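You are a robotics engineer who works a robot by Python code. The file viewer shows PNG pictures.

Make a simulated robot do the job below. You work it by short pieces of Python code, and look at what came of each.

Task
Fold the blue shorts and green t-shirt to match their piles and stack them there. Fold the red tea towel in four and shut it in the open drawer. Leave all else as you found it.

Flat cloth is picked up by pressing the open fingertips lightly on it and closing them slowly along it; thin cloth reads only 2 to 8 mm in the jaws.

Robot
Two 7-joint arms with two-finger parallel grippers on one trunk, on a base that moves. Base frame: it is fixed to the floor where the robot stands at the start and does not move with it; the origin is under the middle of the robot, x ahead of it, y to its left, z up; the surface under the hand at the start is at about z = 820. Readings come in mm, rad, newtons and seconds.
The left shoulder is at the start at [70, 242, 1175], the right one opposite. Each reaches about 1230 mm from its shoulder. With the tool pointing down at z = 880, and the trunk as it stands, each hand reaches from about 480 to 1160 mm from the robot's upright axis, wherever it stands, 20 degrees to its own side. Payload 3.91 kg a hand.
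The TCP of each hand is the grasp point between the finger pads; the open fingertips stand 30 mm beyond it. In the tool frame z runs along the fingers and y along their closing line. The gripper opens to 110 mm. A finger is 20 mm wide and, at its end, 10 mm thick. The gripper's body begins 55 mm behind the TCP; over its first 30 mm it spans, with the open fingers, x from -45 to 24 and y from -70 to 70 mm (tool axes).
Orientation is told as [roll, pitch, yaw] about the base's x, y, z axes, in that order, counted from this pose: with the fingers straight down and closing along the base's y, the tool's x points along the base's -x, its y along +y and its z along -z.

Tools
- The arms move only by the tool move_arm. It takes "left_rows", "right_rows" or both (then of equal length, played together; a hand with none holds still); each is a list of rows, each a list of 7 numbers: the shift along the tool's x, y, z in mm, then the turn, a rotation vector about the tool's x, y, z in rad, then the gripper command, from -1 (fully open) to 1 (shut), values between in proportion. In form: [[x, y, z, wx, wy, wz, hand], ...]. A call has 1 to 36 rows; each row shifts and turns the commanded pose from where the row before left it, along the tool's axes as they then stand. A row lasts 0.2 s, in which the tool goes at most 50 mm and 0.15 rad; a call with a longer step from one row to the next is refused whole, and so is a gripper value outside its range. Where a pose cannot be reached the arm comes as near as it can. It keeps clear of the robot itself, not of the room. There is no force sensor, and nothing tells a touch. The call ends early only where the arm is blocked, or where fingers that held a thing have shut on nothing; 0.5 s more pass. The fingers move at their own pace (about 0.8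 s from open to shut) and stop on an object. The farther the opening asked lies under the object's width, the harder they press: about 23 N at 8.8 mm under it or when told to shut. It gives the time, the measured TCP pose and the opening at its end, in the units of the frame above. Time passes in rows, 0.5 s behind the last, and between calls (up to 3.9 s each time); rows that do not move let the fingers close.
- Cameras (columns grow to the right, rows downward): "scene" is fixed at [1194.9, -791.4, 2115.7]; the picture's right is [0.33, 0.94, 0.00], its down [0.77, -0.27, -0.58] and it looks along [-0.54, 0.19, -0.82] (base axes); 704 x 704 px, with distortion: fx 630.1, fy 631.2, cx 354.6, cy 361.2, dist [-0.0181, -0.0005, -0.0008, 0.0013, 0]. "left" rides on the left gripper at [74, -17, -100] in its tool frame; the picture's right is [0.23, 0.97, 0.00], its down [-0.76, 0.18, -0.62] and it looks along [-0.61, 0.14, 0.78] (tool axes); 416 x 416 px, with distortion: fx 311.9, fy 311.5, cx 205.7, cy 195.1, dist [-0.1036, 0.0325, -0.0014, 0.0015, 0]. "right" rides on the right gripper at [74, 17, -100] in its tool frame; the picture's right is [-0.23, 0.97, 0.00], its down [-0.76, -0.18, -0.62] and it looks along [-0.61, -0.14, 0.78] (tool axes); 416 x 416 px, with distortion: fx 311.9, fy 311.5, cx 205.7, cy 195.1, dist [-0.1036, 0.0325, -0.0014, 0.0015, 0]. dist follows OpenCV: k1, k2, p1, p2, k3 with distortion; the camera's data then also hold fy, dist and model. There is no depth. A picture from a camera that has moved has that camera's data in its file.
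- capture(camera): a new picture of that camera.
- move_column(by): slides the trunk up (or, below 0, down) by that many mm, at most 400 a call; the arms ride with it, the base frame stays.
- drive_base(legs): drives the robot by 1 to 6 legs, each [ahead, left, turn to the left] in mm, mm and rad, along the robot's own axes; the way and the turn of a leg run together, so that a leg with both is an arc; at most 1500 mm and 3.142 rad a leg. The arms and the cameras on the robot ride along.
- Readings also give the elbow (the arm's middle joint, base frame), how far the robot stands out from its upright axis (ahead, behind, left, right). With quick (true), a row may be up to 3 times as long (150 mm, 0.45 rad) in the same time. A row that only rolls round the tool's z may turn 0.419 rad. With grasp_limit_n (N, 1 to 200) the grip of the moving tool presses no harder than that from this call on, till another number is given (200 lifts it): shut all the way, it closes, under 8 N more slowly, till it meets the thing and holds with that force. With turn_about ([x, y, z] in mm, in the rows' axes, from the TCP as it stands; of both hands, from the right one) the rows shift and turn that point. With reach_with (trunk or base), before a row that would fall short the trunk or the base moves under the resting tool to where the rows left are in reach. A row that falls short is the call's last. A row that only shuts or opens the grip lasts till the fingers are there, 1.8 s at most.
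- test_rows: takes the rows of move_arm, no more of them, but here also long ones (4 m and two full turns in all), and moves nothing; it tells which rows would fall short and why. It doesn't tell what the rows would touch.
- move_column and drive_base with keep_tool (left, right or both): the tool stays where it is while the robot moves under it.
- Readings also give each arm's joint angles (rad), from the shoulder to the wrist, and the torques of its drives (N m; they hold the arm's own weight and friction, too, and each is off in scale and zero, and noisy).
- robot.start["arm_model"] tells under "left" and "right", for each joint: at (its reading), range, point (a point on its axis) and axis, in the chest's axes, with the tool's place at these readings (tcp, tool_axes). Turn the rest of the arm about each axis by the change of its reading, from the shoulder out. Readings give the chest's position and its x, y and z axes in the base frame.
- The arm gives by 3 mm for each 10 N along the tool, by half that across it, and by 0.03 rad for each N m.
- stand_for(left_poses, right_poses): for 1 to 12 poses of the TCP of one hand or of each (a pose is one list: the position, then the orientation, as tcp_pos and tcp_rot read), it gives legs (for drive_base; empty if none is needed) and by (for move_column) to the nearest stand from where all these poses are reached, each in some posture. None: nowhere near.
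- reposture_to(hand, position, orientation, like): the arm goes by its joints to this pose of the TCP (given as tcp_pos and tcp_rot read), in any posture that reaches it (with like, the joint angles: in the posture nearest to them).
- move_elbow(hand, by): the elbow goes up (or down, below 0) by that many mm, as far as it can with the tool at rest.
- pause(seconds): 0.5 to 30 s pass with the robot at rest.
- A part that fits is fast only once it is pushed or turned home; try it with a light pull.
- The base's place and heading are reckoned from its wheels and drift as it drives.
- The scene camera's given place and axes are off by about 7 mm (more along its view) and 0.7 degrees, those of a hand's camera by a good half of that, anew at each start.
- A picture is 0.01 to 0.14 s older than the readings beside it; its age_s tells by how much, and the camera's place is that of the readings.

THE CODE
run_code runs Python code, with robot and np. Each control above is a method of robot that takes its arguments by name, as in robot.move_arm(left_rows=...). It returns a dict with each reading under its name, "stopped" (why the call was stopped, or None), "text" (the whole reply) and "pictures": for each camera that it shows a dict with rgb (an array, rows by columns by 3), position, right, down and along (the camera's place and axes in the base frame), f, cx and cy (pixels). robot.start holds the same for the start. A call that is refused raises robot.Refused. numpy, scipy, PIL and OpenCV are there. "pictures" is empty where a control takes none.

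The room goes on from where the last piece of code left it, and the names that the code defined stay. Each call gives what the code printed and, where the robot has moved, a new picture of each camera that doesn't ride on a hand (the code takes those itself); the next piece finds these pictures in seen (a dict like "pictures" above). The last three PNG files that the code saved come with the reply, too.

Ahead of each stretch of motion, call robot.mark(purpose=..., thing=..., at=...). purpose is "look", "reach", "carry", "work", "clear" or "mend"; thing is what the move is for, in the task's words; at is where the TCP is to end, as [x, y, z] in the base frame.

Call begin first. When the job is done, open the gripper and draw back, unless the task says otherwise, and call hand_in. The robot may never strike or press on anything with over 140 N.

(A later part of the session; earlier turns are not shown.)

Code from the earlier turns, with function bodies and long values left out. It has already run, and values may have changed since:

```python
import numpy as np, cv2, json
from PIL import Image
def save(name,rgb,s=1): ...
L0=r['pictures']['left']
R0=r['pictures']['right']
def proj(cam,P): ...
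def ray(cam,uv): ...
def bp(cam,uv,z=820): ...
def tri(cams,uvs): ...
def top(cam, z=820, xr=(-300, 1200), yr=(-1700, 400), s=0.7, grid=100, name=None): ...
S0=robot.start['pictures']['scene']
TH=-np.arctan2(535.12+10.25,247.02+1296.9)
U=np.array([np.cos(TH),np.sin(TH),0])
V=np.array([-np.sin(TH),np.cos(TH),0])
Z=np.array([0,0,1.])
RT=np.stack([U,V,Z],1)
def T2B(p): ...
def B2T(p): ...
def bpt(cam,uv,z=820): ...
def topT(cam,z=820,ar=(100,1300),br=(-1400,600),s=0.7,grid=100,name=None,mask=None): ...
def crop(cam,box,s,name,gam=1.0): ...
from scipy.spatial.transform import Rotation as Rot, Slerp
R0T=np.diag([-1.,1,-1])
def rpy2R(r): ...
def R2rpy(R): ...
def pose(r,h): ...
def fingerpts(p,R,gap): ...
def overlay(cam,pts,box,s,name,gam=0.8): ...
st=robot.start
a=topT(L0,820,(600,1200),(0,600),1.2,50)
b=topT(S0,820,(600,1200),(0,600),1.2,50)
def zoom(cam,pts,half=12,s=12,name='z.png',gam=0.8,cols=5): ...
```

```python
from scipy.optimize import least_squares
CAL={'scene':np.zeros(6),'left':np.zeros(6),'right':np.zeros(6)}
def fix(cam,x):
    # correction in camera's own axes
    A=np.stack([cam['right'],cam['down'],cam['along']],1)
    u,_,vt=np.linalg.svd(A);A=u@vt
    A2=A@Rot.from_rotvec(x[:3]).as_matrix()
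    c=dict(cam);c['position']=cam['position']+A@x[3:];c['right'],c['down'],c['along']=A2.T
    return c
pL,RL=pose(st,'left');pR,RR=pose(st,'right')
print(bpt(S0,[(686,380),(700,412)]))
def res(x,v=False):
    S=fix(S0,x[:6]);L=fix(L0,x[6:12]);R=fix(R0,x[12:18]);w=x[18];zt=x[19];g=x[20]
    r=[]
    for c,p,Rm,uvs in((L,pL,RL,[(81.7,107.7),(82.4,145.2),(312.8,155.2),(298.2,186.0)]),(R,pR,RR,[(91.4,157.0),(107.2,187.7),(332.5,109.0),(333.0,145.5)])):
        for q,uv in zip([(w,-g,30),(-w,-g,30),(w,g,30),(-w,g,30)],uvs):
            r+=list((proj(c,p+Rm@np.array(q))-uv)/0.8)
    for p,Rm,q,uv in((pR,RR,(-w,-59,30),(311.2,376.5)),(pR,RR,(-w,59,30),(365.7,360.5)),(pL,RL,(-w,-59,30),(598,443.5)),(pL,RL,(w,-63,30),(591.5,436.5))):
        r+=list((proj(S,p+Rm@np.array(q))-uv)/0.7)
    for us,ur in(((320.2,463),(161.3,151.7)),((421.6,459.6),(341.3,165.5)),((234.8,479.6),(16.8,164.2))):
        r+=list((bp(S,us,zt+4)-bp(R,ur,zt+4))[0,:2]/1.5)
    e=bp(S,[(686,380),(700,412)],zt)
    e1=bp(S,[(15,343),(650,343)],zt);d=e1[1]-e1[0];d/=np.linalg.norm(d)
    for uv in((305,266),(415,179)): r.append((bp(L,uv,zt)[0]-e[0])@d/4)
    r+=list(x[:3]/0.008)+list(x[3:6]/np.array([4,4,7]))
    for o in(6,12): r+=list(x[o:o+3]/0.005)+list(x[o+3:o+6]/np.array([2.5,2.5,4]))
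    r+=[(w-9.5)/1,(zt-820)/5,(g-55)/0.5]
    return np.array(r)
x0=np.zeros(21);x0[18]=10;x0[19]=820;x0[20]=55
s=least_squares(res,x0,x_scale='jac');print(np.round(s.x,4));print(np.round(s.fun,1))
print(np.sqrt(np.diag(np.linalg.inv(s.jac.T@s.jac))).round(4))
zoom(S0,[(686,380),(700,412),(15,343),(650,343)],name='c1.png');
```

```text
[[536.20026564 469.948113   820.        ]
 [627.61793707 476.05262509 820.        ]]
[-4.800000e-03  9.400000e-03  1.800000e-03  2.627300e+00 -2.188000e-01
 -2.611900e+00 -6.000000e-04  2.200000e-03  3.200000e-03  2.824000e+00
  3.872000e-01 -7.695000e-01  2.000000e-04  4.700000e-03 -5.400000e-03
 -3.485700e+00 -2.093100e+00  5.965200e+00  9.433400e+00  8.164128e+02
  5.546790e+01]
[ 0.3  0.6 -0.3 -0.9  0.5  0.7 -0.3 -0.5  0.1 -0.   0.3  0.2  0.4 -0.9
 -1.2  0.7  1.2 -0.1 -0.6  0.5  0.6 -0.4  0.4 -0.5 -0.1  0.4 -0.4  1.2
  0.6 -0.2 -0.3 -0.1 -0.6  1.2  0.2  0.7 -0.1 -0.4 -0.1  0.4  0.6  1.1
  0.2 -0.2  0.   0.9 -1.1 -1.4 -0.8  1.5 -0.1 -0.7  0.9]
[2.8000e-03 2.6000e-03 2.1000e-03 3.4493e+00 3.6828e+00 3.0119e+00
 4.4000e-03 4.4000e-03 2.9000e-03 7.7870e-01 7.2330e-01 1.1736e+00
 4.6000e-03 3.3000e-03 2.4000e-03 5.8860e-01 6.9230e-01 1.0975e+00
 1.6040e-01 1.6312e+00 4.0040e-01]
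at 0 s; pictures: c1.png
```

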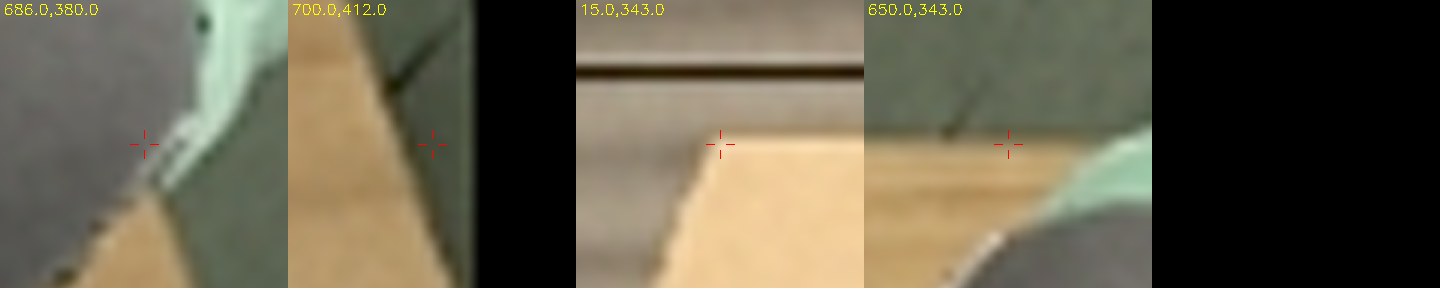

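```python
import inspect
def res2(x):
    r=res(x)
    S=fix(S0,x[:6]);L=fix(L0,x[6:12]);zt=x[19]
    e=bp(S,[(687,384.5),(698,412)],zt);e1=bp(S,[(14.3,342.3),(650,342.5)],zt);d=e1[1]-e1[0];d/=np.linalg.norm(d)
    r[30]=(bp(L,(304,267),zt)[0]-e[1])@d/3; r[31]=(bp(L,(415,179),zt)[0]-e[1])@d/3
    return r
s=least_squares(res2,x0,x_scale='jac');print(np.round(s.x,4));print(np.round(s.fun,1))
CAL['scene']=s.x[:6];CAL['left']=s.x[6:12];CAL['right']=s.x[12:18];ZT=817.
S=fix(S0,CAL['scene'])
e1=bp(S,[(14.3,342.3),(650,342.5)],ZT);d=e1[1]-e1[0]
TH=-np.arctan2(d[0],d[1]);print(TH)
U=np.array([np.cos(TH),np.sin(TH),0]); V=np.array([-np.sin(TH),np.cos(TH),0]);RT=np.stack([U,V,Z],1)
print(B2T(e1),bpt(S,[(698,412)],ZT),B2T(S['position']))
SP=dict(crotch=(320.2,463),wc=(421.6,459.6),hemFi=(234.8,479.6),hemNi=(237,451.5),hemNo=(244.5,350.2),wN=(438.6,384.5),wF=(460,544.5),hemF2=(227,591))
for k,v in SP.items(): print(k,bpt(S,v,ZT+4).round(1))
def RzT(yaw): return Rot.from_euler('z',yaw).as_matrix()
def tp(a,b,z,yaw=0,pitch=0,roll=0):
    "tool pose in table frame (deg): yaw about z, then lean: pitch>0 fingers point to +a, roll>0 fingers point to +b"
    R=Rot.from_euler('x',np.radians(roll)).as_matrix()@Rot.from_euler('y',-np.radians(pitch)).as_matrix()@RzT(np.radians(yaw))@R0T
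    return (np.array([a,b,z],float),R)
def toB(P): return list(T2B(P[0]))+list(R2rpy(RT@P[1]))
r=robot.stand_for(left_poses=[toB(tp(940,-130,847,-90)),toB(tp(550,-140,860,-90,35))],right_poses=[toB(tp(1075,-580,847,90)),toB(tp(450,-600,860,90,35))]);print(r)
print(robot.test_rows(left_rows=[[0,0,100,0,0,0,-1]]))
```

```text
[-4.900000e-03  9.100000e-03  1.900000e-03  3.017800e+00 -2.642000e-01
 -2.459300e+00 -1.200000e-03  2.800000e-03  3.300000e-03  2.719000e+00
  3.144000e-01 -8.594000e-01  4.000000e-04  4.600000e-03 -5.400000e-03
 -3.473400e+00 -2.056900e+00  5.914700e+00  9.437500e+00  8.163609e+02
  5.549180e+01]
[ 0.3  0.6 -0.3 -0.9  0.5  0.7 -0.3 -0.5  0.  -0.   0.3  0.3  0.4 -0.9
 -1.2  0.7  1.2 -0.1 -0.6  0.4  0.7 -0.4  0.5 -0.6 -0.1  0.4 -0.4  1.2
  0.6 -0.2 -0.3 -0.3 -0.6  1.1  0.2  0.8 -0.1 -0.4 -0.2  0.6  0.7  1.1
  0.1 -0.2  0.1  0.9 -1.1 -1.4 -0.8  1.5 -0.1 -0.7  1. ]
-0.34204316638224186
[[  428.45374    -1206.44732822   817.        ]
 [  428.45374      433.68728588   817.        ]] [[635.65905541 493.57648043 817.        ]] [1392.31737196 -341.74985277 2117.86361697]
crotch [[ 769.1 -408.5  821. ]]
wc [[ 760.9 -179.2  821. ]]
hemFi [[ 809.5 -597.1  821. ]]
hemNi [[ 740.4 -599.1  821. ]]
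hemNo [[ 456. -609.  821.]]
wN [[ 559.2 -124.5  821. ]]
wF [[ 956.2 -111.4  821. ]]
hemF2 [[1050.4 -588.2  821. ]]
{'stopped': None, 'text': 'legs: [[225.0, -75.0, 0.0]]\nby: 0.0', 'legs': [[225.0, -75.0, 0.0]], 'by': 0.0, 'pictures': {}}
{'stopped': None, 'text': 'every row is in reach', 'every row is in reach': '', 'pictures': {}}
at 0 s; pictures: scene
```

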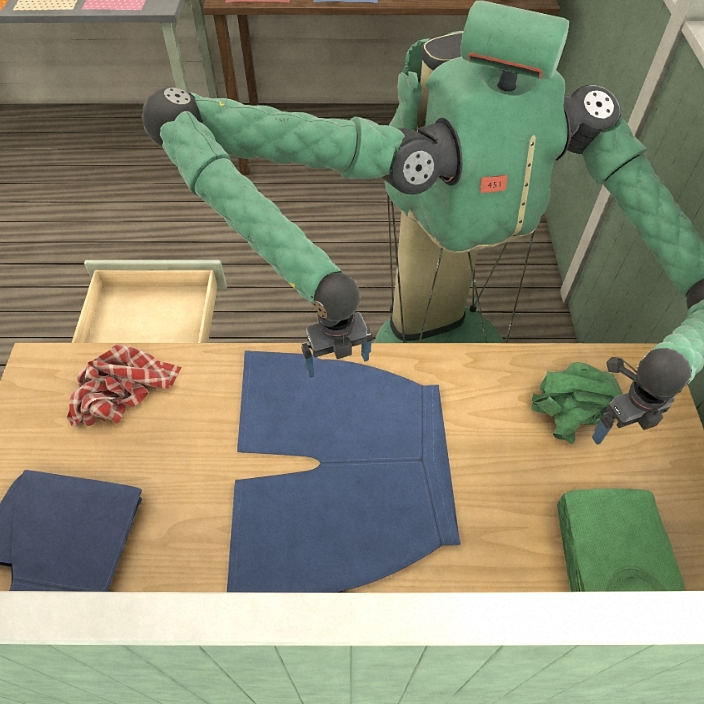

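```python
from scipy.interpolate import PchipInterpolator
G={'last':robot.start,'W':np.zeros(3),'cmd':{},'grip':{'left':-1.,'right':-1.},'log':[]}
def Wm():
    dx,dy,dt=G['W'];c=np.array(list(G['last']['robot x, y, heading'][:2])+[0.]) if 'Wc' not in G else G['Wc']
    Rw=RzT(dt);return Rw,c-Rw@c+np.array([dx,dy,0])
def rep2T(p,R=None):
    Rw,t=Wm();q=B2T(Rw@np.asarray(p,float)+t)
    return q if R is None else (q,RT.T@Rw@R)
def T2rep(p,R=None):
    Rw,t=Wm();q=Rw.T@(T2B(p)-t)
    return q if R is None else (q,Rw.T@RT@R)
def cur(h,r=None): return rep2T(*pose(r or G['last'],h))
def toB(P):
    p,R=T2rep(*P);return [float(v) for v in list(p)+list(R2rpy(R))]
def baseT():
    x,y,t=G['last']['robot x, y, heading'];p=rep2T([x,y,0]);return np.array([p[0],p[1],t+G['W'][2]-TH])
def desc(R):
    z=R[:,2];yaw=np.degrees(Rot.from_matrix(R@R0T.T).as_euler('XYZ'))
    return 'yaw %.1f pitch %.1f roll %.1f'%(yaw[2],-yaw[1],yaw[0])
def show(r=None):
    r=r or G['last']
    print('t',r['clock'],'stopped',r['stopped'],'base',baseT().round(3),'chest z',r['chest position'][2])
    for h in('left','right'):
        p,R=cur(h,r);print(h,p.round(1),desc(R),'gap',r[h+'_finger_gap'],'elbow',rep2T(r[h+'_elbow']).round(0),'q',np.round(r[h+'_joint angles'],2))
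def upd(r):
    G['last']=r;G['log'].append({k:v for k,v in r.items() if k!='pictures'});return r
def cap(h):
    c=robot.capture(camera=h)['pictures'][h];raw=c;c=fix(c,CAL[h])
    if h!='scene':
        Rw,t=Wm();c['position']=Rw@c['position']+t
        for k in('right','down','along'):c[k]=Rw@c[k]
    c['raw']=raw;c['hand']=h;c['reading']=G['last'];return c
def mark(purpose,thing,at): robot.mark(purpose=purpose,thing=thing,at=[round(float(v),1) for v in T2rep(at)])
def gv(gap): return float(np.clip(1-gap/55.,-1,1))
def sample(ways,start,g0,v,w,ease=True):
    "ways: {hand:[(pose,grip|None),...]} equal counts; v: mm/row per segment (scalar or list)"
    hs=list(ways);n=len(ways[hs[0]]);v=np.broadcast_to(v,n).astype(float);w=np.broadcast_to(w,n).astype(float)
    P={h:[start[h]]+[x[0] for x in ways[h]] for h in hs};Gs={}
    for h in hs:
        Gs[h]=[g0[h]]
        for x in ways[h]:Gs[h].append(Gs[h][-1] if x[1] is None else x[1])
    dur=[]
    for i in range(n):
        d=0.3
        for h in hs:
            d=max(d,np.linalg.norm(P[h][i+1][0]-P[h][i][0])/v[i],Rot.from_matrix(P[h][i][1].T@P[h][i+1][1]).magnitude()/w[i])
        dur.append(d)
    T=np.r_[0,np.cumsum(dur)]
    N=int(np.ceil(T[-1]+(1 if ease else 0)))
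    while True:
        if ease and N>3:
            sp=np.ones(N);sp[0]=sp[-1]=0.5;ts=np.cumsum(sp)/sp.sum()*T[-1]
        else: ts=np.arange(1,N+1)/N*T[-1]
        ts=np.minimum(ts,T[-1]);out={};ok=True
        for h in hs:
            pp=np.array([p[0] for p in P[h]])
            pos=PchipInterpolator(T,pp)(ts) if n>1 else np.array([np.interp(ts,T,pp[:,k]) for k in range(3)]).T
            Rs=Slerp(T,Rot.from_matrix([p[1] for p in P[h]]))(ts).as_matrix()
            gs=np.interp(ts,T,Gs[h]);p,R=start[h];rows=[]
            for q,Q,g in zip(pos,Rs,gs):
                d=R.T@(q-p);ww=Rot.from_matrix(R.T@Q).as_rotvec()
                if np.linalg.norm(d)>max(49.5,v.max()*1.0) or np.linalg.norm(ww)>max(0.149,w.max()):ok=False
                rows.append([float(x) for x in list(d)+list(ww)+[g]]);p,R=q,Q
            out[h]=rows
        if ok:return out,{h:P[h][-1] for h in hs},{h:Gs[h][-1] for h in hs}
        N+=1
def norm_ways(L,R):
    ways={}
    for h,x in(('left',L),('right',R)):
        if x is not None: ways[h]=[(y,None) if isinstance(y[0],np.ndarray) else y for y in x]
    return ways
def startpose(h):
    m=cur(h)
    if h in G['cmd'] and np.linalg.norm(G['cmd'][h][0]-m[0])<12: return G['cmd'][h]
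    return m
def test(L=None,R=None,v=45,w=0.14):
    ways=norm_ways(L,R);rows,_,_=sample(ways,{h:startpose(h) for h in ways},G['grip'],140,0.4)
    rows2,_,_=sample(ways,{h:startpose(h) for h in ways},G['grip'],v,w)
    if len(next(iter(rows2.values())))<=36: rows=rows2
    t=robot.test_rows(**{h+'_rows':rows[h][:36] for h in rows})['text'];print(len(next(iter(rows2.values()))),'rows:',t);return t
def go(L=None,R=None,v=45,w=0.14,ease=True,quiet=False,**kw):
    ways=norm_ways(L,R);rows,end,ge=sample(ways,{h:startpose(h) for h in ways},G['grip'],v,w,ease)
    N=len(next(iter(rows.values())));k=int(np.ceil(N/36));m=int(np.ceil(N/k))
    for i in range(0,N,m):
        r=upd(robot.move_arm(**{h+'_rows':rows[h][i:i+m] for h in rows},**kw))
        if r['stopped']:
            print('STOPPED',r['text']);G['cmd']={}
            for h in ways:G['grip'][h]=rows[h][min(i+m,N)-1][6]
            show();return r
    for h in ways:G['cmd'][h]=end[h];G['grip'][h]=ge[h]
    if not quiet:
        show()
        for h in ways:print(' err',h,(cur(h)[0]-end[h][0]).round(1))
    return r
def leg(a,b,th):
    a0,b0,t0=baseT();d=RzT(-t0)[:2,:2]@np.array([a-a0,b-b0]);dt=th-t0
    if abs(dt)>1e-4:
        Vm=np.array([[np.sin(dt),-(1-np.cos(dt))],[1-np.cos(dt),np.sin(dt)]])/dt;d=np.linalg.solve(Vm,d)
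    return [float(d[0]),float(d[1]),float(dt)]
def drive(a,b,th=0,**kw):
    r=upd(robot.drive_base(legs=[leg(a,b,th)],**kw));G['cmd']={};show();return r
G['Wc']=np.zeros(3)
show();print(leg(-20,-360,0))
mark('reach','blue shorts',[462,-918,1056])
r=drive(-20,-360,0);print(r['text'])
```

```text
t 0.0 stopped None base [-1.148 -4.23   0.341] chest z 1174.0
left [765.4 222.  993.2] yaw 19.6 pitch -0.1 roll 0.1 gap 110.0 elbow [413. 526. 986.] q [ 1.17  0.27 -0.99  1.62  1.16 -2.02  1.14]
right [ 642.3 -367.8 1055.8] yaw 19.5 pitch -0.1 roll 0.1 gap 110.0 elbow [ 272. -694. 1373.] q [ 0.39  1.98 -0.46  2.25  1.84 -1.3   0.47]
[-79.33569080626468, -349.1002694054091, -0.34104316638224186]
t 3.0 stopped None base [-1.22720e+01 -3.66232e+02  3.00000e-03] chest z 1174.0
left [ 780.8 -406.8  993.2] yaw 0.2 pitch -0.1 roll -0.0 gap 110.0 elbow [549.  -5. 986.] q [ 1.17  0.27 -0.99  1.62  1.16 -2.02  1.14]
right [ 468.1 -922.2 1056.5] yaw 0.1 pitch -0.2 roll -0.0 gap 110.0 elbow [   12. -1109.  1373.] q [ 0.39  1.98 -0.46  2.25  1.84 -1.3   0.48]
clock: 3.0
left_tcp_pos: [599.1, -645.1, 993.2]
left_tcp_rot: [0.0, 0.002, -0.339]
left_finger_gap: 110.0
left_joint angles: [1.168, 0.272, -0.99, 1.62, 1.159, -2.018, 1.136]
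left_joint torques: [61.82, 1.5, 16.4, 7.73, 0.39, 0.37, 0.67]
left_elbow: [515.0, -189.0, 986.0]
right_tcp_pos: [131.7, -1025.8, 1056.5]
right_tcp_rot: [0.0, 0.004, -0.34]
right_finger_gap: 110.0
right_joint angles: [0.387, 1.981, -0.459, 2.251, 1.843, -1.304, 0.475]
right_joint torques: [11.54, 34.44, 16.93, -5.0, 0.21, 0.1, -0.61]
right_elbow: [-361.0, -1049.0, 1373.0]
trunk travel left (down, up): [-620.0, 320.0]
robot x, y, heading: [-134.4, -340.9, -0.339]
stands out: [860.0, 270.0, 450.0, 840.0]
chest position: [-129.1, -344.1, 1174.0]
chest axes: [[0.9431, -0.3326, -0.0077], [0.3326, 0.9431, 0.0029], [0.0063, -0.0053, 1.0]]
at 3 s; pictures: scene
```

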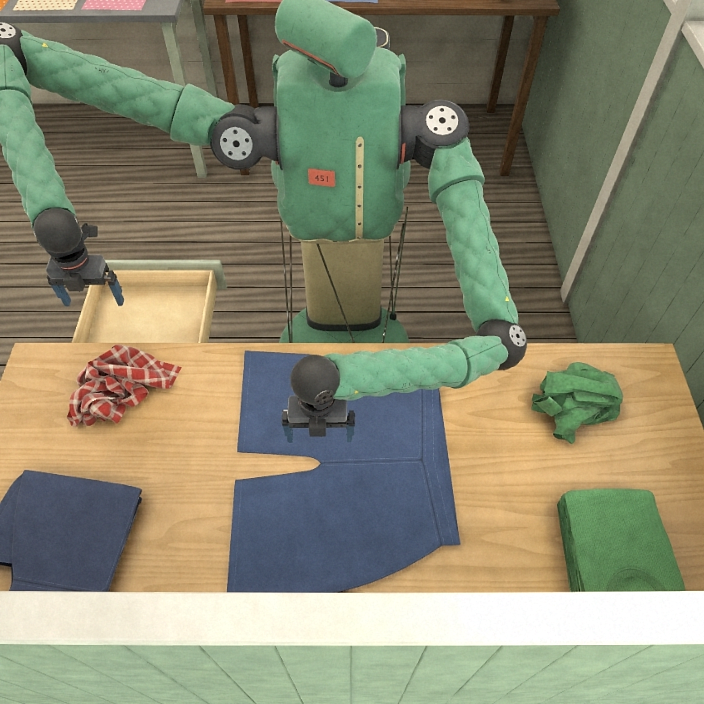

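```python
def fingersT(h,r=None):
    r=r or G['last'];p,R=cur(h,r);return T2B(fingerpts(p,R,r[h+'_finger_gap']))
def chk(S=None,name='chk.png',half=45,s=8):
    S=S or cap('scene');ims=[]
    for h in('left','right'):
        F=fingersT(h);c=proj(S,F.reshape(-1,3).mean(0));x0=int(np.clip(c[0]-half,0,704-2*half));y0=int(np.clip(c[1]-half,0,704-2*half))
        ims.append(overlay(S,F,(x0,y0,x0+2*half,y0+2*half),s,None));print(h,x0,y0)
    Image.fromarray(np.hstack(ims)).save(name)
S1=cap('scene');chk(S1);L1=cap('left');R1=cap('right')
Lw=[tp(800,-200,1060,0,25)];Rw_=[tp(660,-790,1090,0,32)]
test(Lw,Rw_)
mark('look','blue pile and far corners of the blue shorts',Rw_[0][0])
go(Lw,Rw_)
L2=cap('left');R2=cap('right');S2=cap('scene')
def up(c,s=2):  # hand picture turned upright
    return cv2.resize(np.ascontiguousarray(c['rgb'][::-1,::-1]),None,fx=s,fy=s,interpolation=cv2.INTER_CUBIC)
save('c1.png',np.hstack([up(L2),up(R2)]))
```

```text
left 273 392
right 48 256
7 rows: every row is in reach
t 5.9 stopped None base [-1.21840e+01 -3.65882e+02  3.00000e-03] chest z 1174.4
left [ 798.1 -199.9 1062.4] yaw 0.2 pitch 24.9 roll 0.2 gap 110.0 elbow [ 470.  217. 1096.] q [ 1.35  0.73 -1.16  1.91  1.1  -1.66  1.05]
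right [ 657.9 -791.4 1091.4] yaw 0.4 pitch 32.0 roll 0.5 gap 110.0 elbow [  169. -1092.  1388.] q [-0.33  2.    0.31  2.22  1.4  -0.9   0.97]
 err left [-1.9  0.1  2.4]
 err right [-2.1 -1.4  1.4]
at 6 s; pictures: scene, chk.png, c1.png
```

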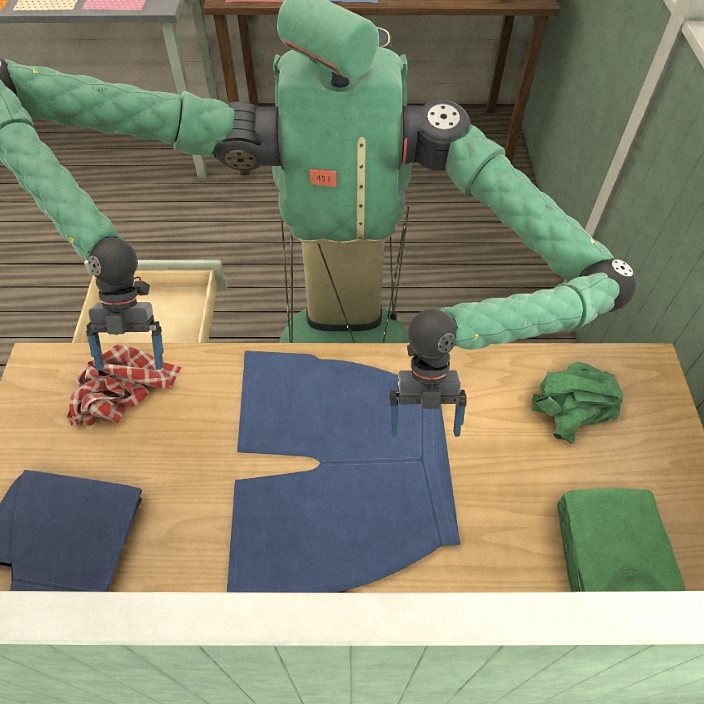

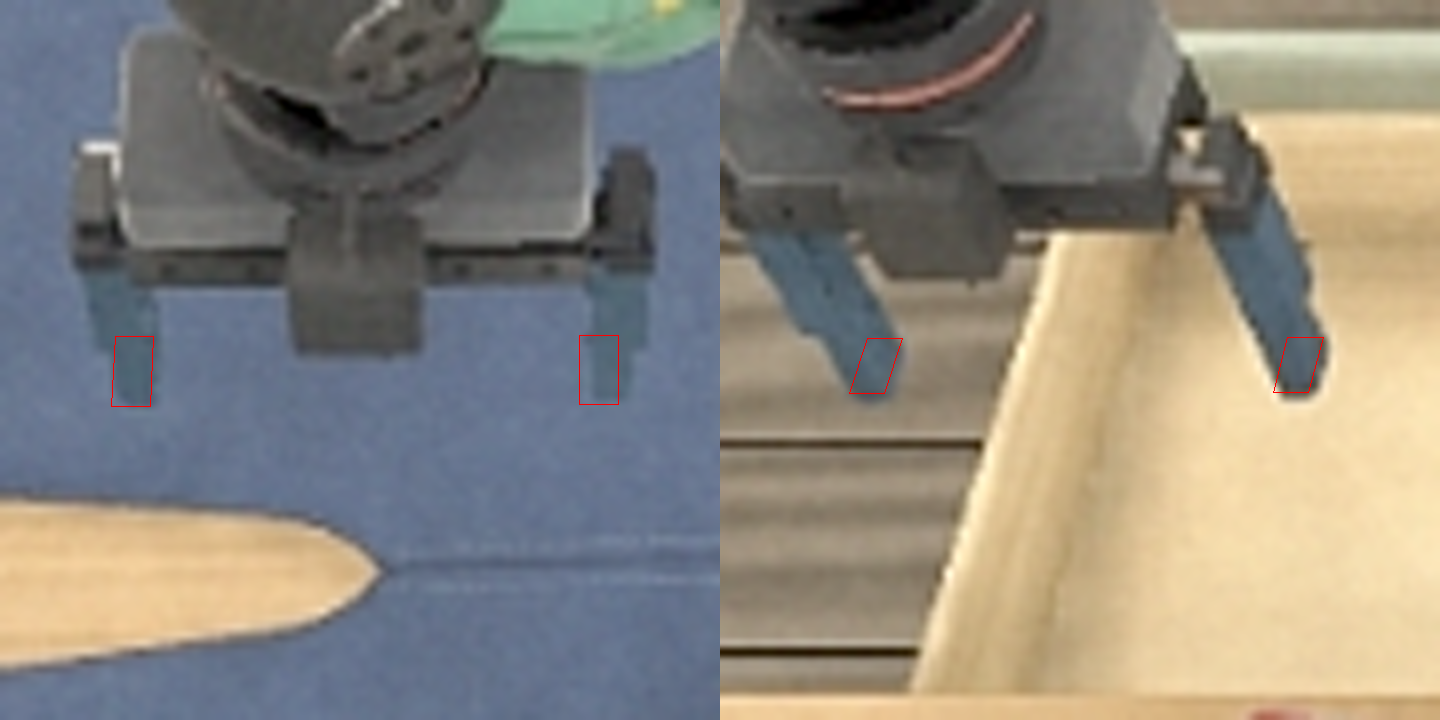

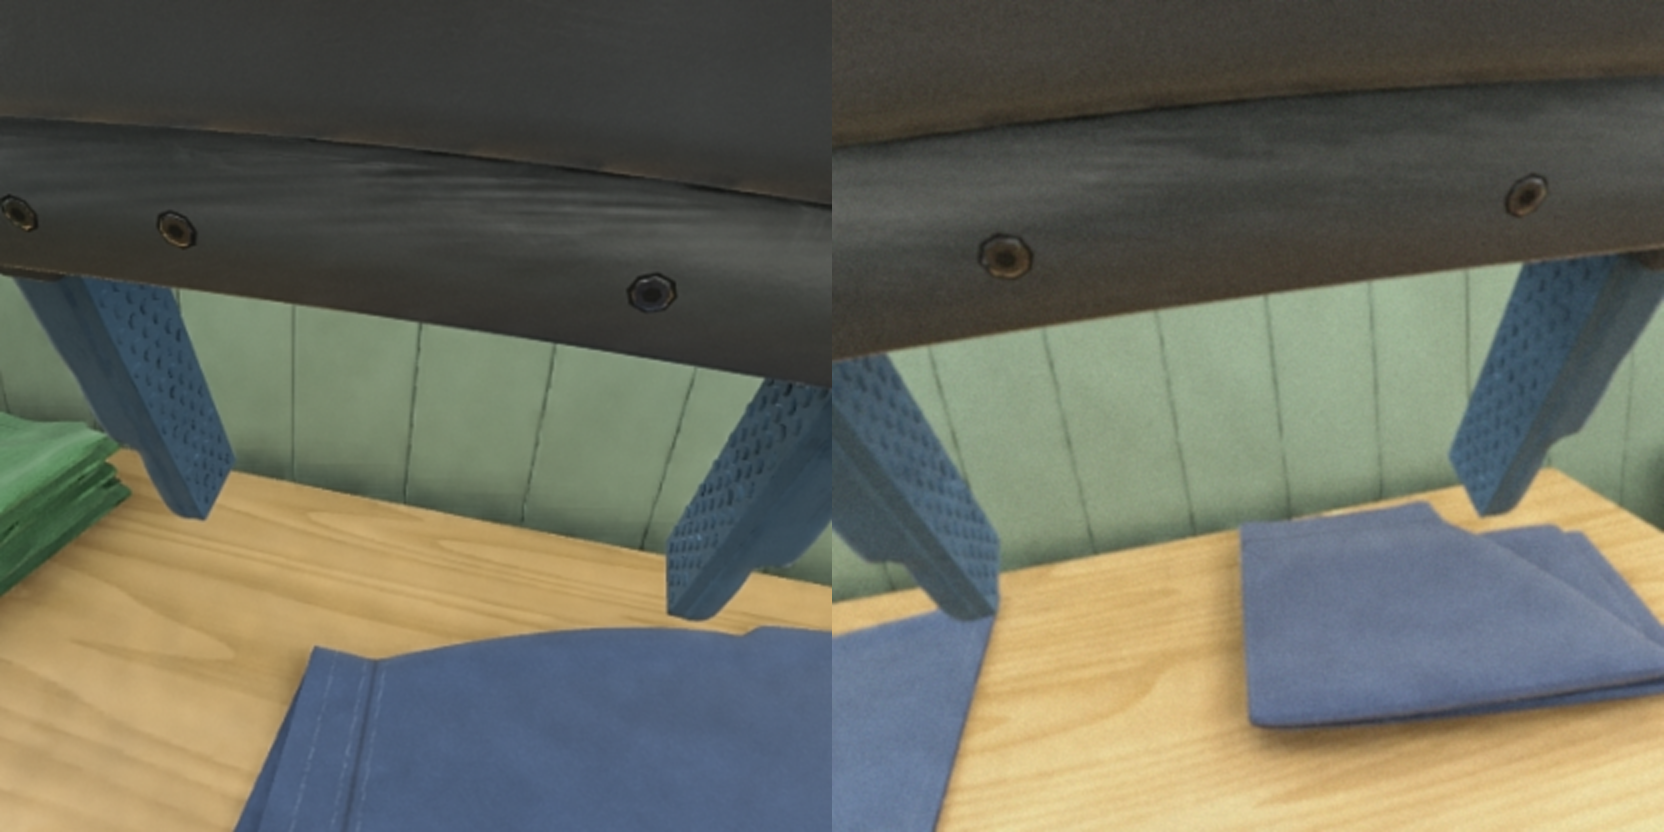

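```python
def un(u,v,off=0,s=2): return (415-((u-off+0.5)/s-0.5),415-((v+0.5)/s-0.5))
def triT(cams,uvs):
    P,e=tri(cams,uvs);return B2T(P).round(1),np.round(e,1)
print('pile near centre corner',triT([S2,R2],[(141,490),un(1252,715,832)]))
print('pile notch',triT([S2,R2],[(12,565),un(1478,533,832)]))
print('table back',bpt(L2,[un(300,481),un(640,549)],ZT),bpt(R2,[un(1100,554,832),un(1380,500,832),un(1548,468,832)],ZT))
print('wF',triT([S2,L2],[(460,544.5),un(314,646)]))
# wall boards
for (ul,ur) in [((643,549),None),((524,522),None),((405,503),None),((292,480),None)]:
    print(bpt(L2,un(*ul),ZT))
for u in [(893,590),(1095,553),(1195,535),(1289,516),(1382,498)]: print(bpt(R2,un(*u,832),ZT))
a=topT(R2,840,(700,1200),(-1250,-500),1.0,50); b=topT(S2,840,(700,1200),(-1250,-500),1.0,50)
save('c1.png',np.hstack([a,b]))
a=topT(L2,ZT+4,(800,1250),(-700,400),1.2,50)
save('c2.png',a)
save('c3.png',(255*(up(R2,5)[1150:1900,950:]/255.)**0.8),1.3)
```

```text
pile near centre corner (array([ 844.9, -795.6,  844.7]), array([2.9, 2.9]))
pile notch (array([ 1003.1, -1034.1,   836.3]), array([4.8, 4.8]))
table back [[1155.26921225  -29.07988811  817.        ]
 [1151.0061048  -338.53781739  817.        ]] [[ 1147.69377981  -686.5693859    817.        ]
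 [ 1144.3993498   -997.72833937   817.        ]
 [ 1137.37786456 -1206.03005524   817.        ]]
wF (array([ 958.4, -114.3,  826.3]), array([2., 2.]))
[[1151.86832305 -341.21171437  817.        ]]
[[1158.99831373 -237.0635794   817.        ]]
[[1152.86145341 -130.02670029  817.        ]]
[[1154.31252651  -21.55692418  817.        ]]
[[1154.41533269 -466.33249807  817.        ]]
[[1152.07408109 -681.04012026  817.        ]]
[[1148.97971793 -788.92263574  817.        ]]
[[1149.91213817 -893.74823674  817.        ]]
[[ 1148.12776549 -1001.5926645    817.        ]]
at 6 s; pictures: c1.png, c2.png, c3.png
```

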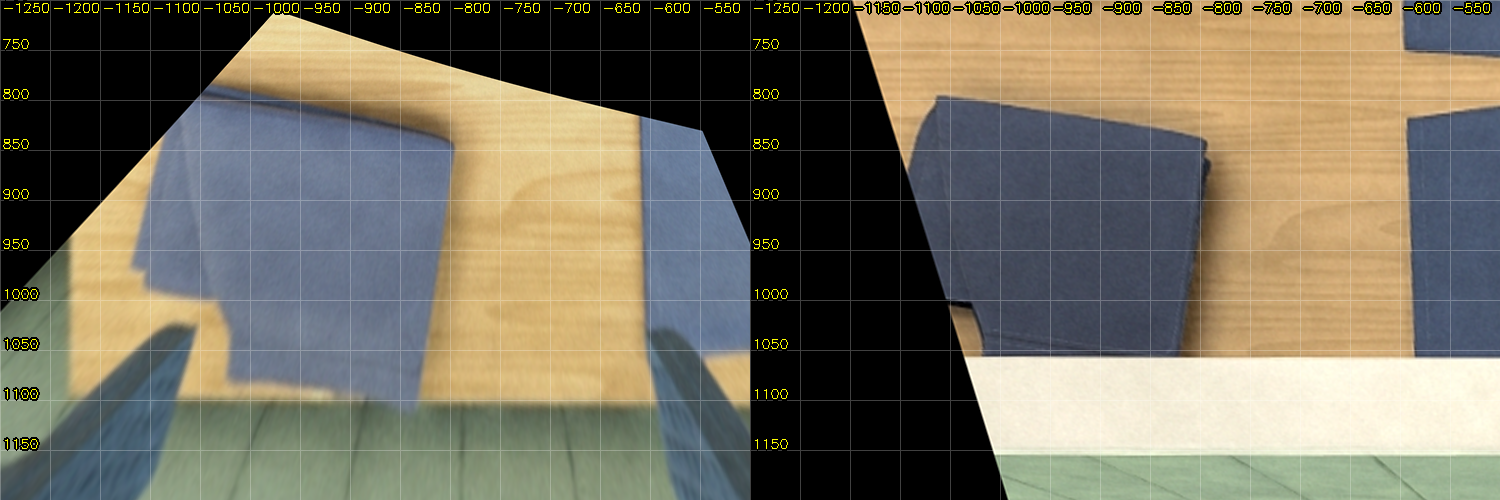

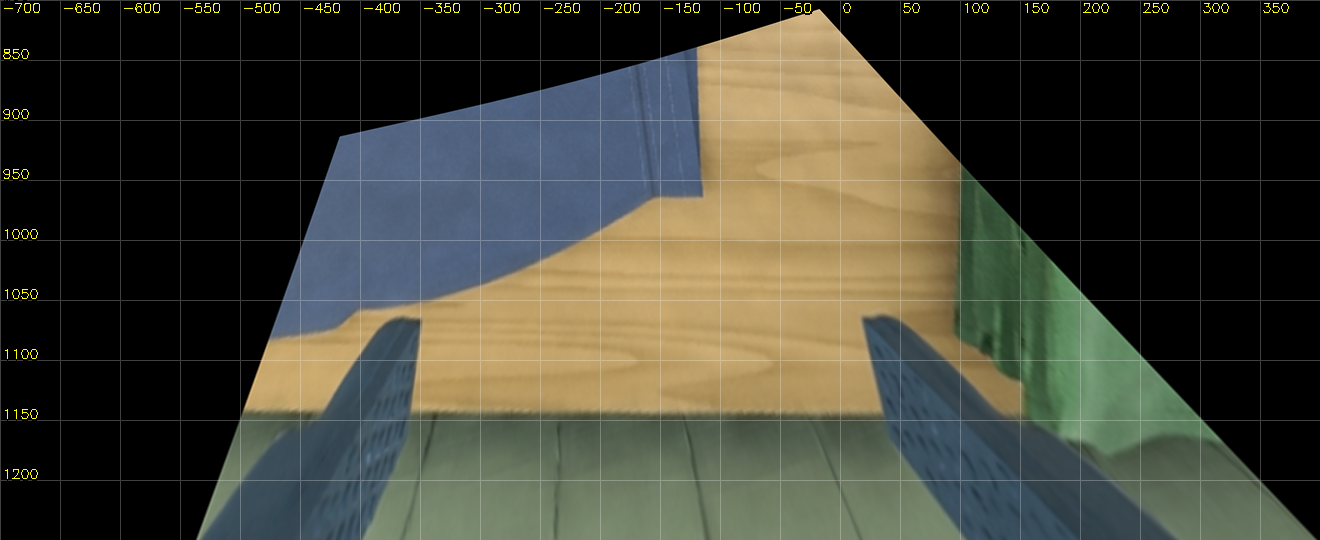

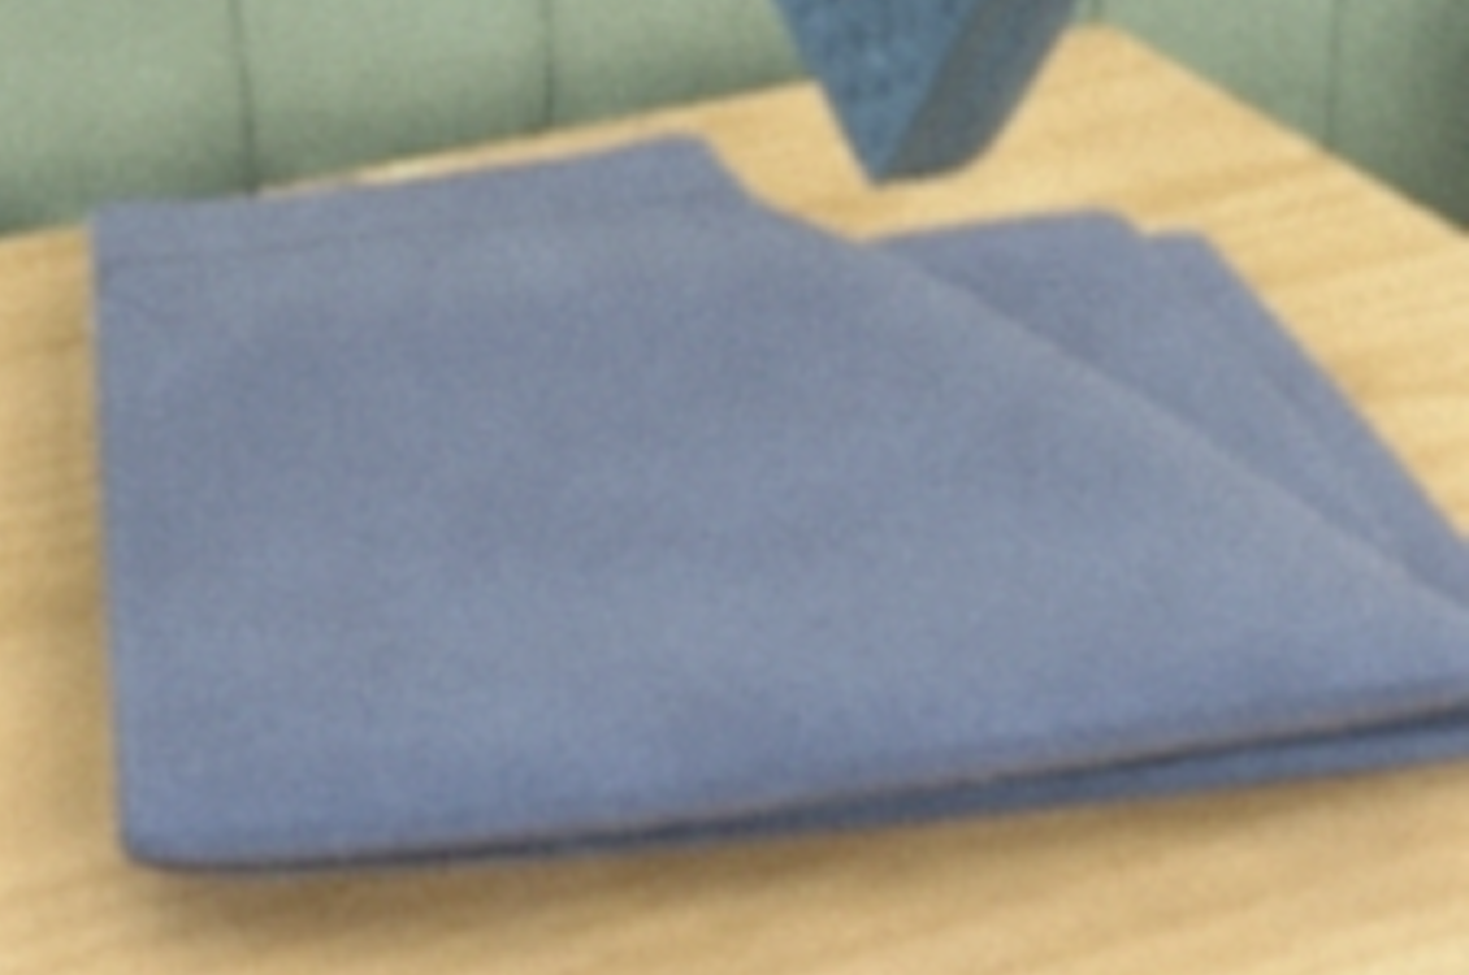

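```python
AM=robot.start['arm_model']
def fk(h,q):
    m=AM[h];R=np.eye(3);t=np.zeros(3);pts=[];ax=[]
    for i in range(7):
        p=np.array(m['point'][i]);a=np.array(m['axis'][i]);a=a/np.linalg.norm(a)
        pts.append(R@p+t);ax.append(R@a)
        Ri=Rot.from_rotvec(a*(q[i]-m['at'][i])).as_matrix();t=R@(p-Ri@p)+t;R=R@Ri
    return R@np.array(m['tcp'])+t,R@np.array(m['tool_axes']).T,np.array(pts),np.array(ax)
def chestT(base=None,dz=0):
    r=G['last'];C=np.array(r['chest axes']);p,R=rep2T(r['chest position'],C)
    if base is not None:
        b=baseT();Rd=RzT(base[2]-b[2]);p=Rd@(p-[b[0],b[1],0])+[base[0],base[1],0];R=Rd@R
    return p+[0,0,dz],R
for h in('left','right'):
    q=G['last'][h+'_joint angles'];p,R,pts,ax=fk(h,q);cp,cR=chestT()
    print((cR@p+cp).round(1),cur(h)[0].round(1),desc(cR@R),(cR@pts[3]+cp).round(0))
    print(np.linalg.norm(pts[3]-pts[1]),np.linalg.norm(pts[5]-pts[3]),np.linalg.norm(p-pts[5]))
    for e in(0.035,2.513):
        q2=list(q);q2[3]=e;pp=fk(h,q2)[2];print(e,np.linalg.norm(pp[5]-pp[1]))
def ikpath(h,poses,base=None,dz=0,q=None,n=6,verbose=True):
    q=np.array(G['last'][h+'_joint angles'] if q is None else q,float);cp,cR=chestT(base,dz);lim=np.array(AM[h]['range'])
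    p0,R0_,_,_=fk(h,q);prev=(cR@p0+cp,cR@R0_)
    for P in poses:
        sl=Slerp([0,1],Rot.from_matrix([prev[1],P[1]]))
        for t in np.arange(1,n+1)/n:
            pt=cR.T@(prev[0]*(1-t)+P[0]*t-cp);Rt=cR.T@sl(t).as_matrix()
            for it in range(25):
                p,R,pts,ax=fk(h,q);e=np.r_[(pt-p)/300,Rot.from_matrix(Rt@R.T).as_rotvec()]
                if np.linalg.norm(e)<1e-3:break
                J=np.vstack([np.cross(ax,p-pts).T/300,ax.T])
                mrg=np.minimum(q-lim[:,0],lim[:,1]-q);wt=np.clip(mrg/0.4,0.05,1)
                Jw=J*wt;dq=wt*(Jw.T@np.linalg.solve(Jw@Jw.T+1e-4*np.eye(6),e))
                q=np.clip(q+dq*min(1,0.3/np.abs(dq).max()),lim[:,0],lim[:,1])
        p,R,pts,ax=fk(h,q)
        if verbose:print(h,P[0].round(0),'err %.1f'%np.linalg.norm(pt-p),'%.2f'%Rot.from_matrix(Rt@R.T).magnitude(),'q',q.round(2),'elb',(cR@pts[3]+cp).round(0),'sw %.0f'%np.linalg.norm(pts[5]-pts[1]))
        prev=P
    return q
for base,dz in(((30,-366,0),0),((25,-366,0),70)):
  for yl,yr in((-90,90),(90,-90)):
    print(base,dz,yl,yr)
    ikpath('left',[tp(935,-130,847,yl),tp(760,-137,990,yl,15),tp(570,-143,860,yl,35)],base,dz)
    ikpath('right',[tp(1072,-570,847,yr),tp(775,-580,1070,yr,15),tp(465,-592,860,yr,35)],base,dz)
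```

```text
[ 510.2  265.5 1079.5] [ 798.1 -199.9 1062.4] yaw 42.1 pitch 20.3 roll 16.7 [   0.  389. 1098.]
542.086528676838 500.5771830145035 190.02157644732847
0.035 1041.1503174544605
2.513 394.1626056685064
[ 769.8 -283.5 1111. ] [ 657.9 -791.4 1091.4] yaw 44.2 pitch 25.4 roll 22.3 [ 580. -821. 1397.]
542.0152863747692 500.51602522661335 190.02298197849257
0.035 1041.017937570999
2.513 394.11517679660597
(30, -366, 0) 0 -90 90
left [ 935. -130.  847.] err 0.2 0.00 q [ 1.37 -0.37 -1.54  0.61  1.39 -1.49 -1.26] elb [ 450.  -14. 1085.] sw 1015
left [ 760. -137.  990.] err 0.0 0.00 q [ 1.37  0.06 -1.37  1.59  1.2  -1.58 -0.77] elb [ 348.  196. 1083.] sw 782
left [ 570. -143.  860.] err 0.0 0.00 q [ 1.16  0.36 -1.55  2.16  0.65 -1.4  -0.45] elb [206. 286. 973.] sw 555
right [1072. -570.  847.] err 0.0 0.00 q [-0.92  1.96  0.3   1.37  1.99 -1.02 -0.99] elb [ 692. -781. 1285.] sw 853
right [ 775. -580. 1070.] err 0.0 0.00 q [-0.58  1.19  0.96  2.28  1.31 -1.92 -0.56] elb [ 497. -961. 1023.] sw 503
right [ 465. -592.  860.] err 231.1 0.41 q [-0.88 -0.27  0.78  2.51  0.38 -1.45 -1.39] elb [-140. -666.  816.] sw 394
(30, -366, 0) 0 90 -90
left [ 935. -130.  847.] err 0.0 0.00 q [ 1.3  -0.38 -1.35  0.6   1.17 -1.56  1.86] elb [ 447.  -22. 1059.] sw 1015
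left [ 760. -137.  990.] err 0.0 0.00 q [ 0.96 -0.13 -0.9   1.59  0.68 -1.98  2.07] elb [348.  69. 897.] sw 782
left [ 570. -143.  860.] err 0.0 0.00 q [ 0.2  -0.15 -0.68  2.16 -0.   -1.82  1.59] elb [ 107. -132.  662.] sw 555
right [1072. -570.  847.] err 0.2 0.00 q [-0.93  1.94  0.33  1.37  1.97 -1.03  2.16] elb [ 691. -785. 1280.] sw 852
right [ 775. -580. 1070.] err 0.0 0.00 q [-0.57  1.18  0.96  2.28  1.31 -1.93  2.58] elb [ 497. -960. 1021.] sw 503
right [ 465. -592.  860.] err 230.8 0.41 q [-0.87 -0.28  0.78  2.51  0.38 -1.46  1.74] elb [-140. -659.  813.] sw 394
(25, -366, 0) 70 -90 90
left [ 935. -130.  847.] err 37.0 0.03 q [ 1.29 -0.4  -1.57  0.45  1.36 -1.41 -1.34] elb [ 442.  -35. 1121.] sw 1030
left [ 760. -137.  990.] err 0.0 0.00 q [ 1.41  0.07 -1.54  1.57  1.23 -1.42 -0.74] elb [ 342.  201. 1166.] sw 790
left [ 570. -143.  860.] err 0.0 0.00 q [ 1.22  0.35 -1.74  2.1   0.58 -1.26 -0.34] elb [ 211.  288. 1064.] sw 583
right [1072. -570.  847.] err 0.0 0.00 q [-1.09  2.03  0.29  1.3   2.11 -0.88 -1.05] elb [ 711. -741. 1339.] sw 872
right [ 775. -580. 1070.] err 0.0 0.00 q [-0.86  1.2   1.03  2.28  1.25 -1.7  -0.54] elb [ 463. -986. 1127.] sw 502
right [ 465. -592.  860.] err 156.9 0.26 q [-1.07  0.03  0.54  2.51  0.19 -1.23 -1.03] elb [-101. -828.  955.] sw 394
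(25, -366, 0) 70 90 -90
left [ 935. -130.  847.] err 37.6 0.03 q [ 1.29 -0.4  -1.57  0.45  1.36 -1.41  1.8 ] elb [ 442.  -35. 1121.] sw 1030
left [ 760. -137.  990.] err 0.0 0.00 q [ 1.41  0.07 -1.54  1.57  1.23 -1.42  2.4 ] elb [ 342.  201. 1167.] sw 790
left [ 570. -143.  860.] err 0.0 0.00 q [ 1.2   0.35 -1.72  2.1   0.58 -1.27  2.78] elb [ 207.  287. 1055.] sw 583
right [1072. -570.  847.] err 0.0 0.00 q [-1.09  2.02  0.3   1.31  2.1  -0.89  2.1 ] elb [ 711. -743. 1337.] sw 872
right [ 775. -580. 1070.] err 0.0 0.00 q [-0.92  1.21  1.07  2.28  1.26 -1.68  2.61] elb [ 462. -989. 1138.] sw 502
right [ 465. -592.  860.] err 157.1 0.26 q [-1.08  0.04  0.54  2.51  0.19 -1.23  2.13] elb [-100. -833.  958.] sw 394
at 6 s; pictures: none, as the robot has not moved
```

```python
def chestT(base=None,dz=0):
    r=G['last'];C=np.array(r['chest axes']).T;p,R=rep2T(r['chest position'],C)
    if base is not None:
        b=baseT();Rd=RzT(base[2]-b[2]);p=Rd@(p-[b[0],b[1],0])+[base[0],base[1],0];R=Rd@R
    return p+[0,0,dz],R
for h in('left','right'):
    q=G['last'][h+'_joint angles'];p,R,pts,ax=fk(h,q);cp,cR=chestT()
    print((cR@p+cp).round(1),cur(h)[0].round(1),desc(cR@R),(cR@pts[3]+cp).round(0))
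for base,dz in(((10,-366,0),0),((20,-366,0),140)):
  for yl,yr in((-90,90),(90,-90)):
    print(base,dz,yl,yr)
    ikpath('left',[tp(935,-130,847,yl),tp(760,-137,990,yl,15),tp(570,-143,860,yl,30)],base,dz)
    ikpath('right',[tp(1072,-570,847,yr),tp(775,-580,1070,yr,15),tp(465,-592,860,yr,30)],base,dz)
```

```text
[ 790.3 -195.9 1068.5] [ 798.1 -199.9 1062.4] yaw 0.2 pitch 25.3 roll -0.1 [ 471.  220. 1095.]
[ 649.5 -786.7 1098.7] [ 657.9 -791.4 1091.4] yaw 0.3 pitch 32.5 roll 0.3 [  169. -1088.  1390.]
(10, -366, 0) 0 -90 90
left [ 935. -130.  847.] err 0.0 0.00 q [ 1.31  0.61 -1.39  1.32  1.35 -1.54 -0.88] elb [ 527.  160. 1058.] sw 869
left [ 760. -137.  990.] err 0.0 0.00 q [ 1.37  0.89 -1.32  1.98  1.26 -1.58 -0.52] elb [ 440.  279. 1110.] sw 634
left [ 570. -143.  860.] err 0.0 0.00 q [ 1.12  1.07 -1.48  2.45  0.69 -1.45 -0.16] elb [ 341.  339. 1051.] sw 426
right [1072. -570.  847.] err 309.4 0.36 q [-1.15  2.57  0.76  1.    2.22 -1.06 -1.14] elb [ 516. -876. 1342.] sw 949
right [ 775. -580. 1070.] err 0.0 0.00 q [-1.05  2.33  1.06  1.93  1.63 -1.21 -0.5 ] elb [ 432. -972. 1357.] sw 653
right [ 465. -592.  860.] err 83.8 0.14 q [-1.09  2.28  0.51  2.51  0.53 -1.16  0.47] elb [  417. -1002.  1318.] sw 394
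(10, -366, 0) 0 90 -90
left [ 935. -130.  847.] err 0.0 0.00 q [ 1.11  0.55 -1.05  1.32  1.12 -1.72  2.2 ] elb [515. 136. 980.] sw 869
left [ 760. -137.  990.] err 0.0 0.00 q [ 1.09  0.81 -0.97  1.98  1.13 -1.78  2.54] elb [ 439.  250. 1010.] sw 634
left [ 570. -143.  860.] err 0.0 0.00 q [ 0.71  1.   -1.02  2.45  0.64 -1.59  2.79] elb [300. 319. 945.] sw 426
right [1072. -570.  847.] err 309.2 0.36 q [-1.15  2.57  0.76  1.    2.22 -1.06  2.  ] elb [ 516. -876. 1342.] sw 949
right [ 775. -580. 1070.] err 0.0 0.00 q [-1.05  2.33  1.06  1.93  1.63 -1.21  2.64] elb [ 432. -972. 1357.] sw 653
right [ 465. -592.  860.] err 156.4 0.32 q [-1.15  2.06  0.86  2.51  0.67 -1.33  3.  ] elb [  341. -1068.  1267.] sw 394
(20, -366, 0) 140 -90 90
left [ 935. -130.  847.] err 0.1 0.00 q [ 1.19  0.57 -1.45  1.23  1.29 -1.38 -0.91] elb [ 529.  144. 1141.] sw 892
left [ 760. -137.  990.] err 0.0 0.00 q [ 1.23  0.89 -1.43  1.97  1.1  -1.41 -0.49] elb [ 435.  280. 1197.] sw 639
left [ 570. -143.  860.] err 0.0 0.00 q [ 0.95  1.03 -1.59  2.32  0.42 -1.31 -0.11] elb [ 338.  326. 1132.] sw 485
right [1072. -570.  847.] err 390.1 0.45 q [-1.15  2.57  0.64  1.04  2.28 -0.86 -1.14] elb [ 526. -879. 1478.] sw 940
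right [ 775. -580. 1070.] err 0.0 0.00 q [-1.04  2.45  0.75  1.96  1.52 -0.9  -0.37] elb [ 475. -929. 1510.] sw 641
right [ 465. -592.  860.] err 89.5 0.16 q [-1.15  2.57  0.29  2.5   0.17 -1.15  0.93] elb [ 522. -889. 1470.] sw 398
(20, -366, 0) 140 90 -90
left [ 935. -130.  847.] err 0.0 0.00 q [ 0.99  0.52 -1.07  1.23  1.04 -1.56  2.16] elb [ 502.  120. 1060.] sw 892
left [ 760. -137.  990.] err 0.0 0.00 q [ 0.9   0.81 -1.    1.97  0.96 -1.63  2.52] elb [ 409.  252. 1085.] sw 640
left [ 570. -143.  860.] err 0.0 0.00 q [ 0.52  0.98 -1.11  2.32  0.38 -1.41  2.8 ] elb [ 266.  312. 1037.] sw 485
right [1072. -570.  847.] err 390.0 0.45 q [-1.15  2.57  0.64  1.04  2.28 -0.86  2.  ] elb [ 526. -879. 1478.] sw 940
right [ 775. -580. 1070.] err 0.0 0.00 q [-1.04  2.45  0.75  1.96  1.52 -0.9   2.77] elb [ 475. -929. 1511.] sw 641
right [ 465. -592.  860.] err 274.2 0.62 q [-1.15  2.18  0.77  2.51  0.4  -1.43  3.  ] elb [  401. -1032.  1427.] sw 394
at 6 s; pictures: none, as the robot has not moved
```

```python
mark('reach','blue shorts',[730,-790,1090])
drive(60,-366,0)
r=upd(robot.move_column(by=190,keep_tool='both'));show()
for yl,yr in((-90,90),(90,-90)):
    test([tp(935,-130,900,yl),tp(935,-130,847,yl),tp(760,-137,990,yl,15),tp(570,-143,860,yl,30)],[tp(1072,-570,900,yr),tp(1072,-570,847,yr),tp(775,-580,1070,yr,15),tp(465,-592,860,yr,30)])
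```

```text
t 7.9 stopped None base [ 5.60870e+01 -3.63547e+02  1.00000e-03] chest z 1174.4
left [ 868.8 -206.2 1062.1] yaw -0.2 pitch 25.1 roll 0.1 gap 110.0 elbow [ 543.  213. 1096.] q [ 1.35  0.74 -1.16  1.91  1.1  -1.66  1.05]
right [ 725.  -796.4 1091.5] yaw -0.1 pitch 32.1 roll 0.3 gap 110.0 elbow [  234. -1094.  1388.] q [-0.33  2.    0.31  2.22  1.4  -0.9   0.97]
t 11.0 stopped None base [ 5.59930e+01 -3.63581e+02  1.00000e-03] chest z 1363.9
left [ 869.3 -206.1 1060.9] yaw -0.2 pitch 25.1 roll 0.1 gap 110.0 elbow [ 513.  219. 1202.] q [ 1.15  0.75 -1.27  1.89  0.89 -1.46  1.08]
right [ 725.2 -796.4 1090.5] yaw -0.1 pitch 32.0 roll 0.3 gap 110.0 elbow [  306. -1096.  1514.] q [-0.74  2.    0.34  2.21  0.93 -0.75  1.28]
39 rows: right hand would fall short: row 4, 5, 6, 7, 8, 9, 10, 14, 15 (row 4: joint 1, 2 at its end (1 is at the shoulder); short by 70.0 mm and 0.244 rad; another posture of the arm reaches the last pose; with reach_with the robot looks for a place from which the rows are in reach)
39 rows: right hand would fall short: row 3, 4, 5, 6, 7, 8, 9, 10, 12, 13, 14, 15 (row 3: joint 1, 2 at its end (1 is at the shoulder); short by 11.0 mm and 0.035 rad; another posture of the arm reaches the last pose; with reach_with the robot looks for a place from which the rows are in reach)
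at 11 s; pictures: scene
```

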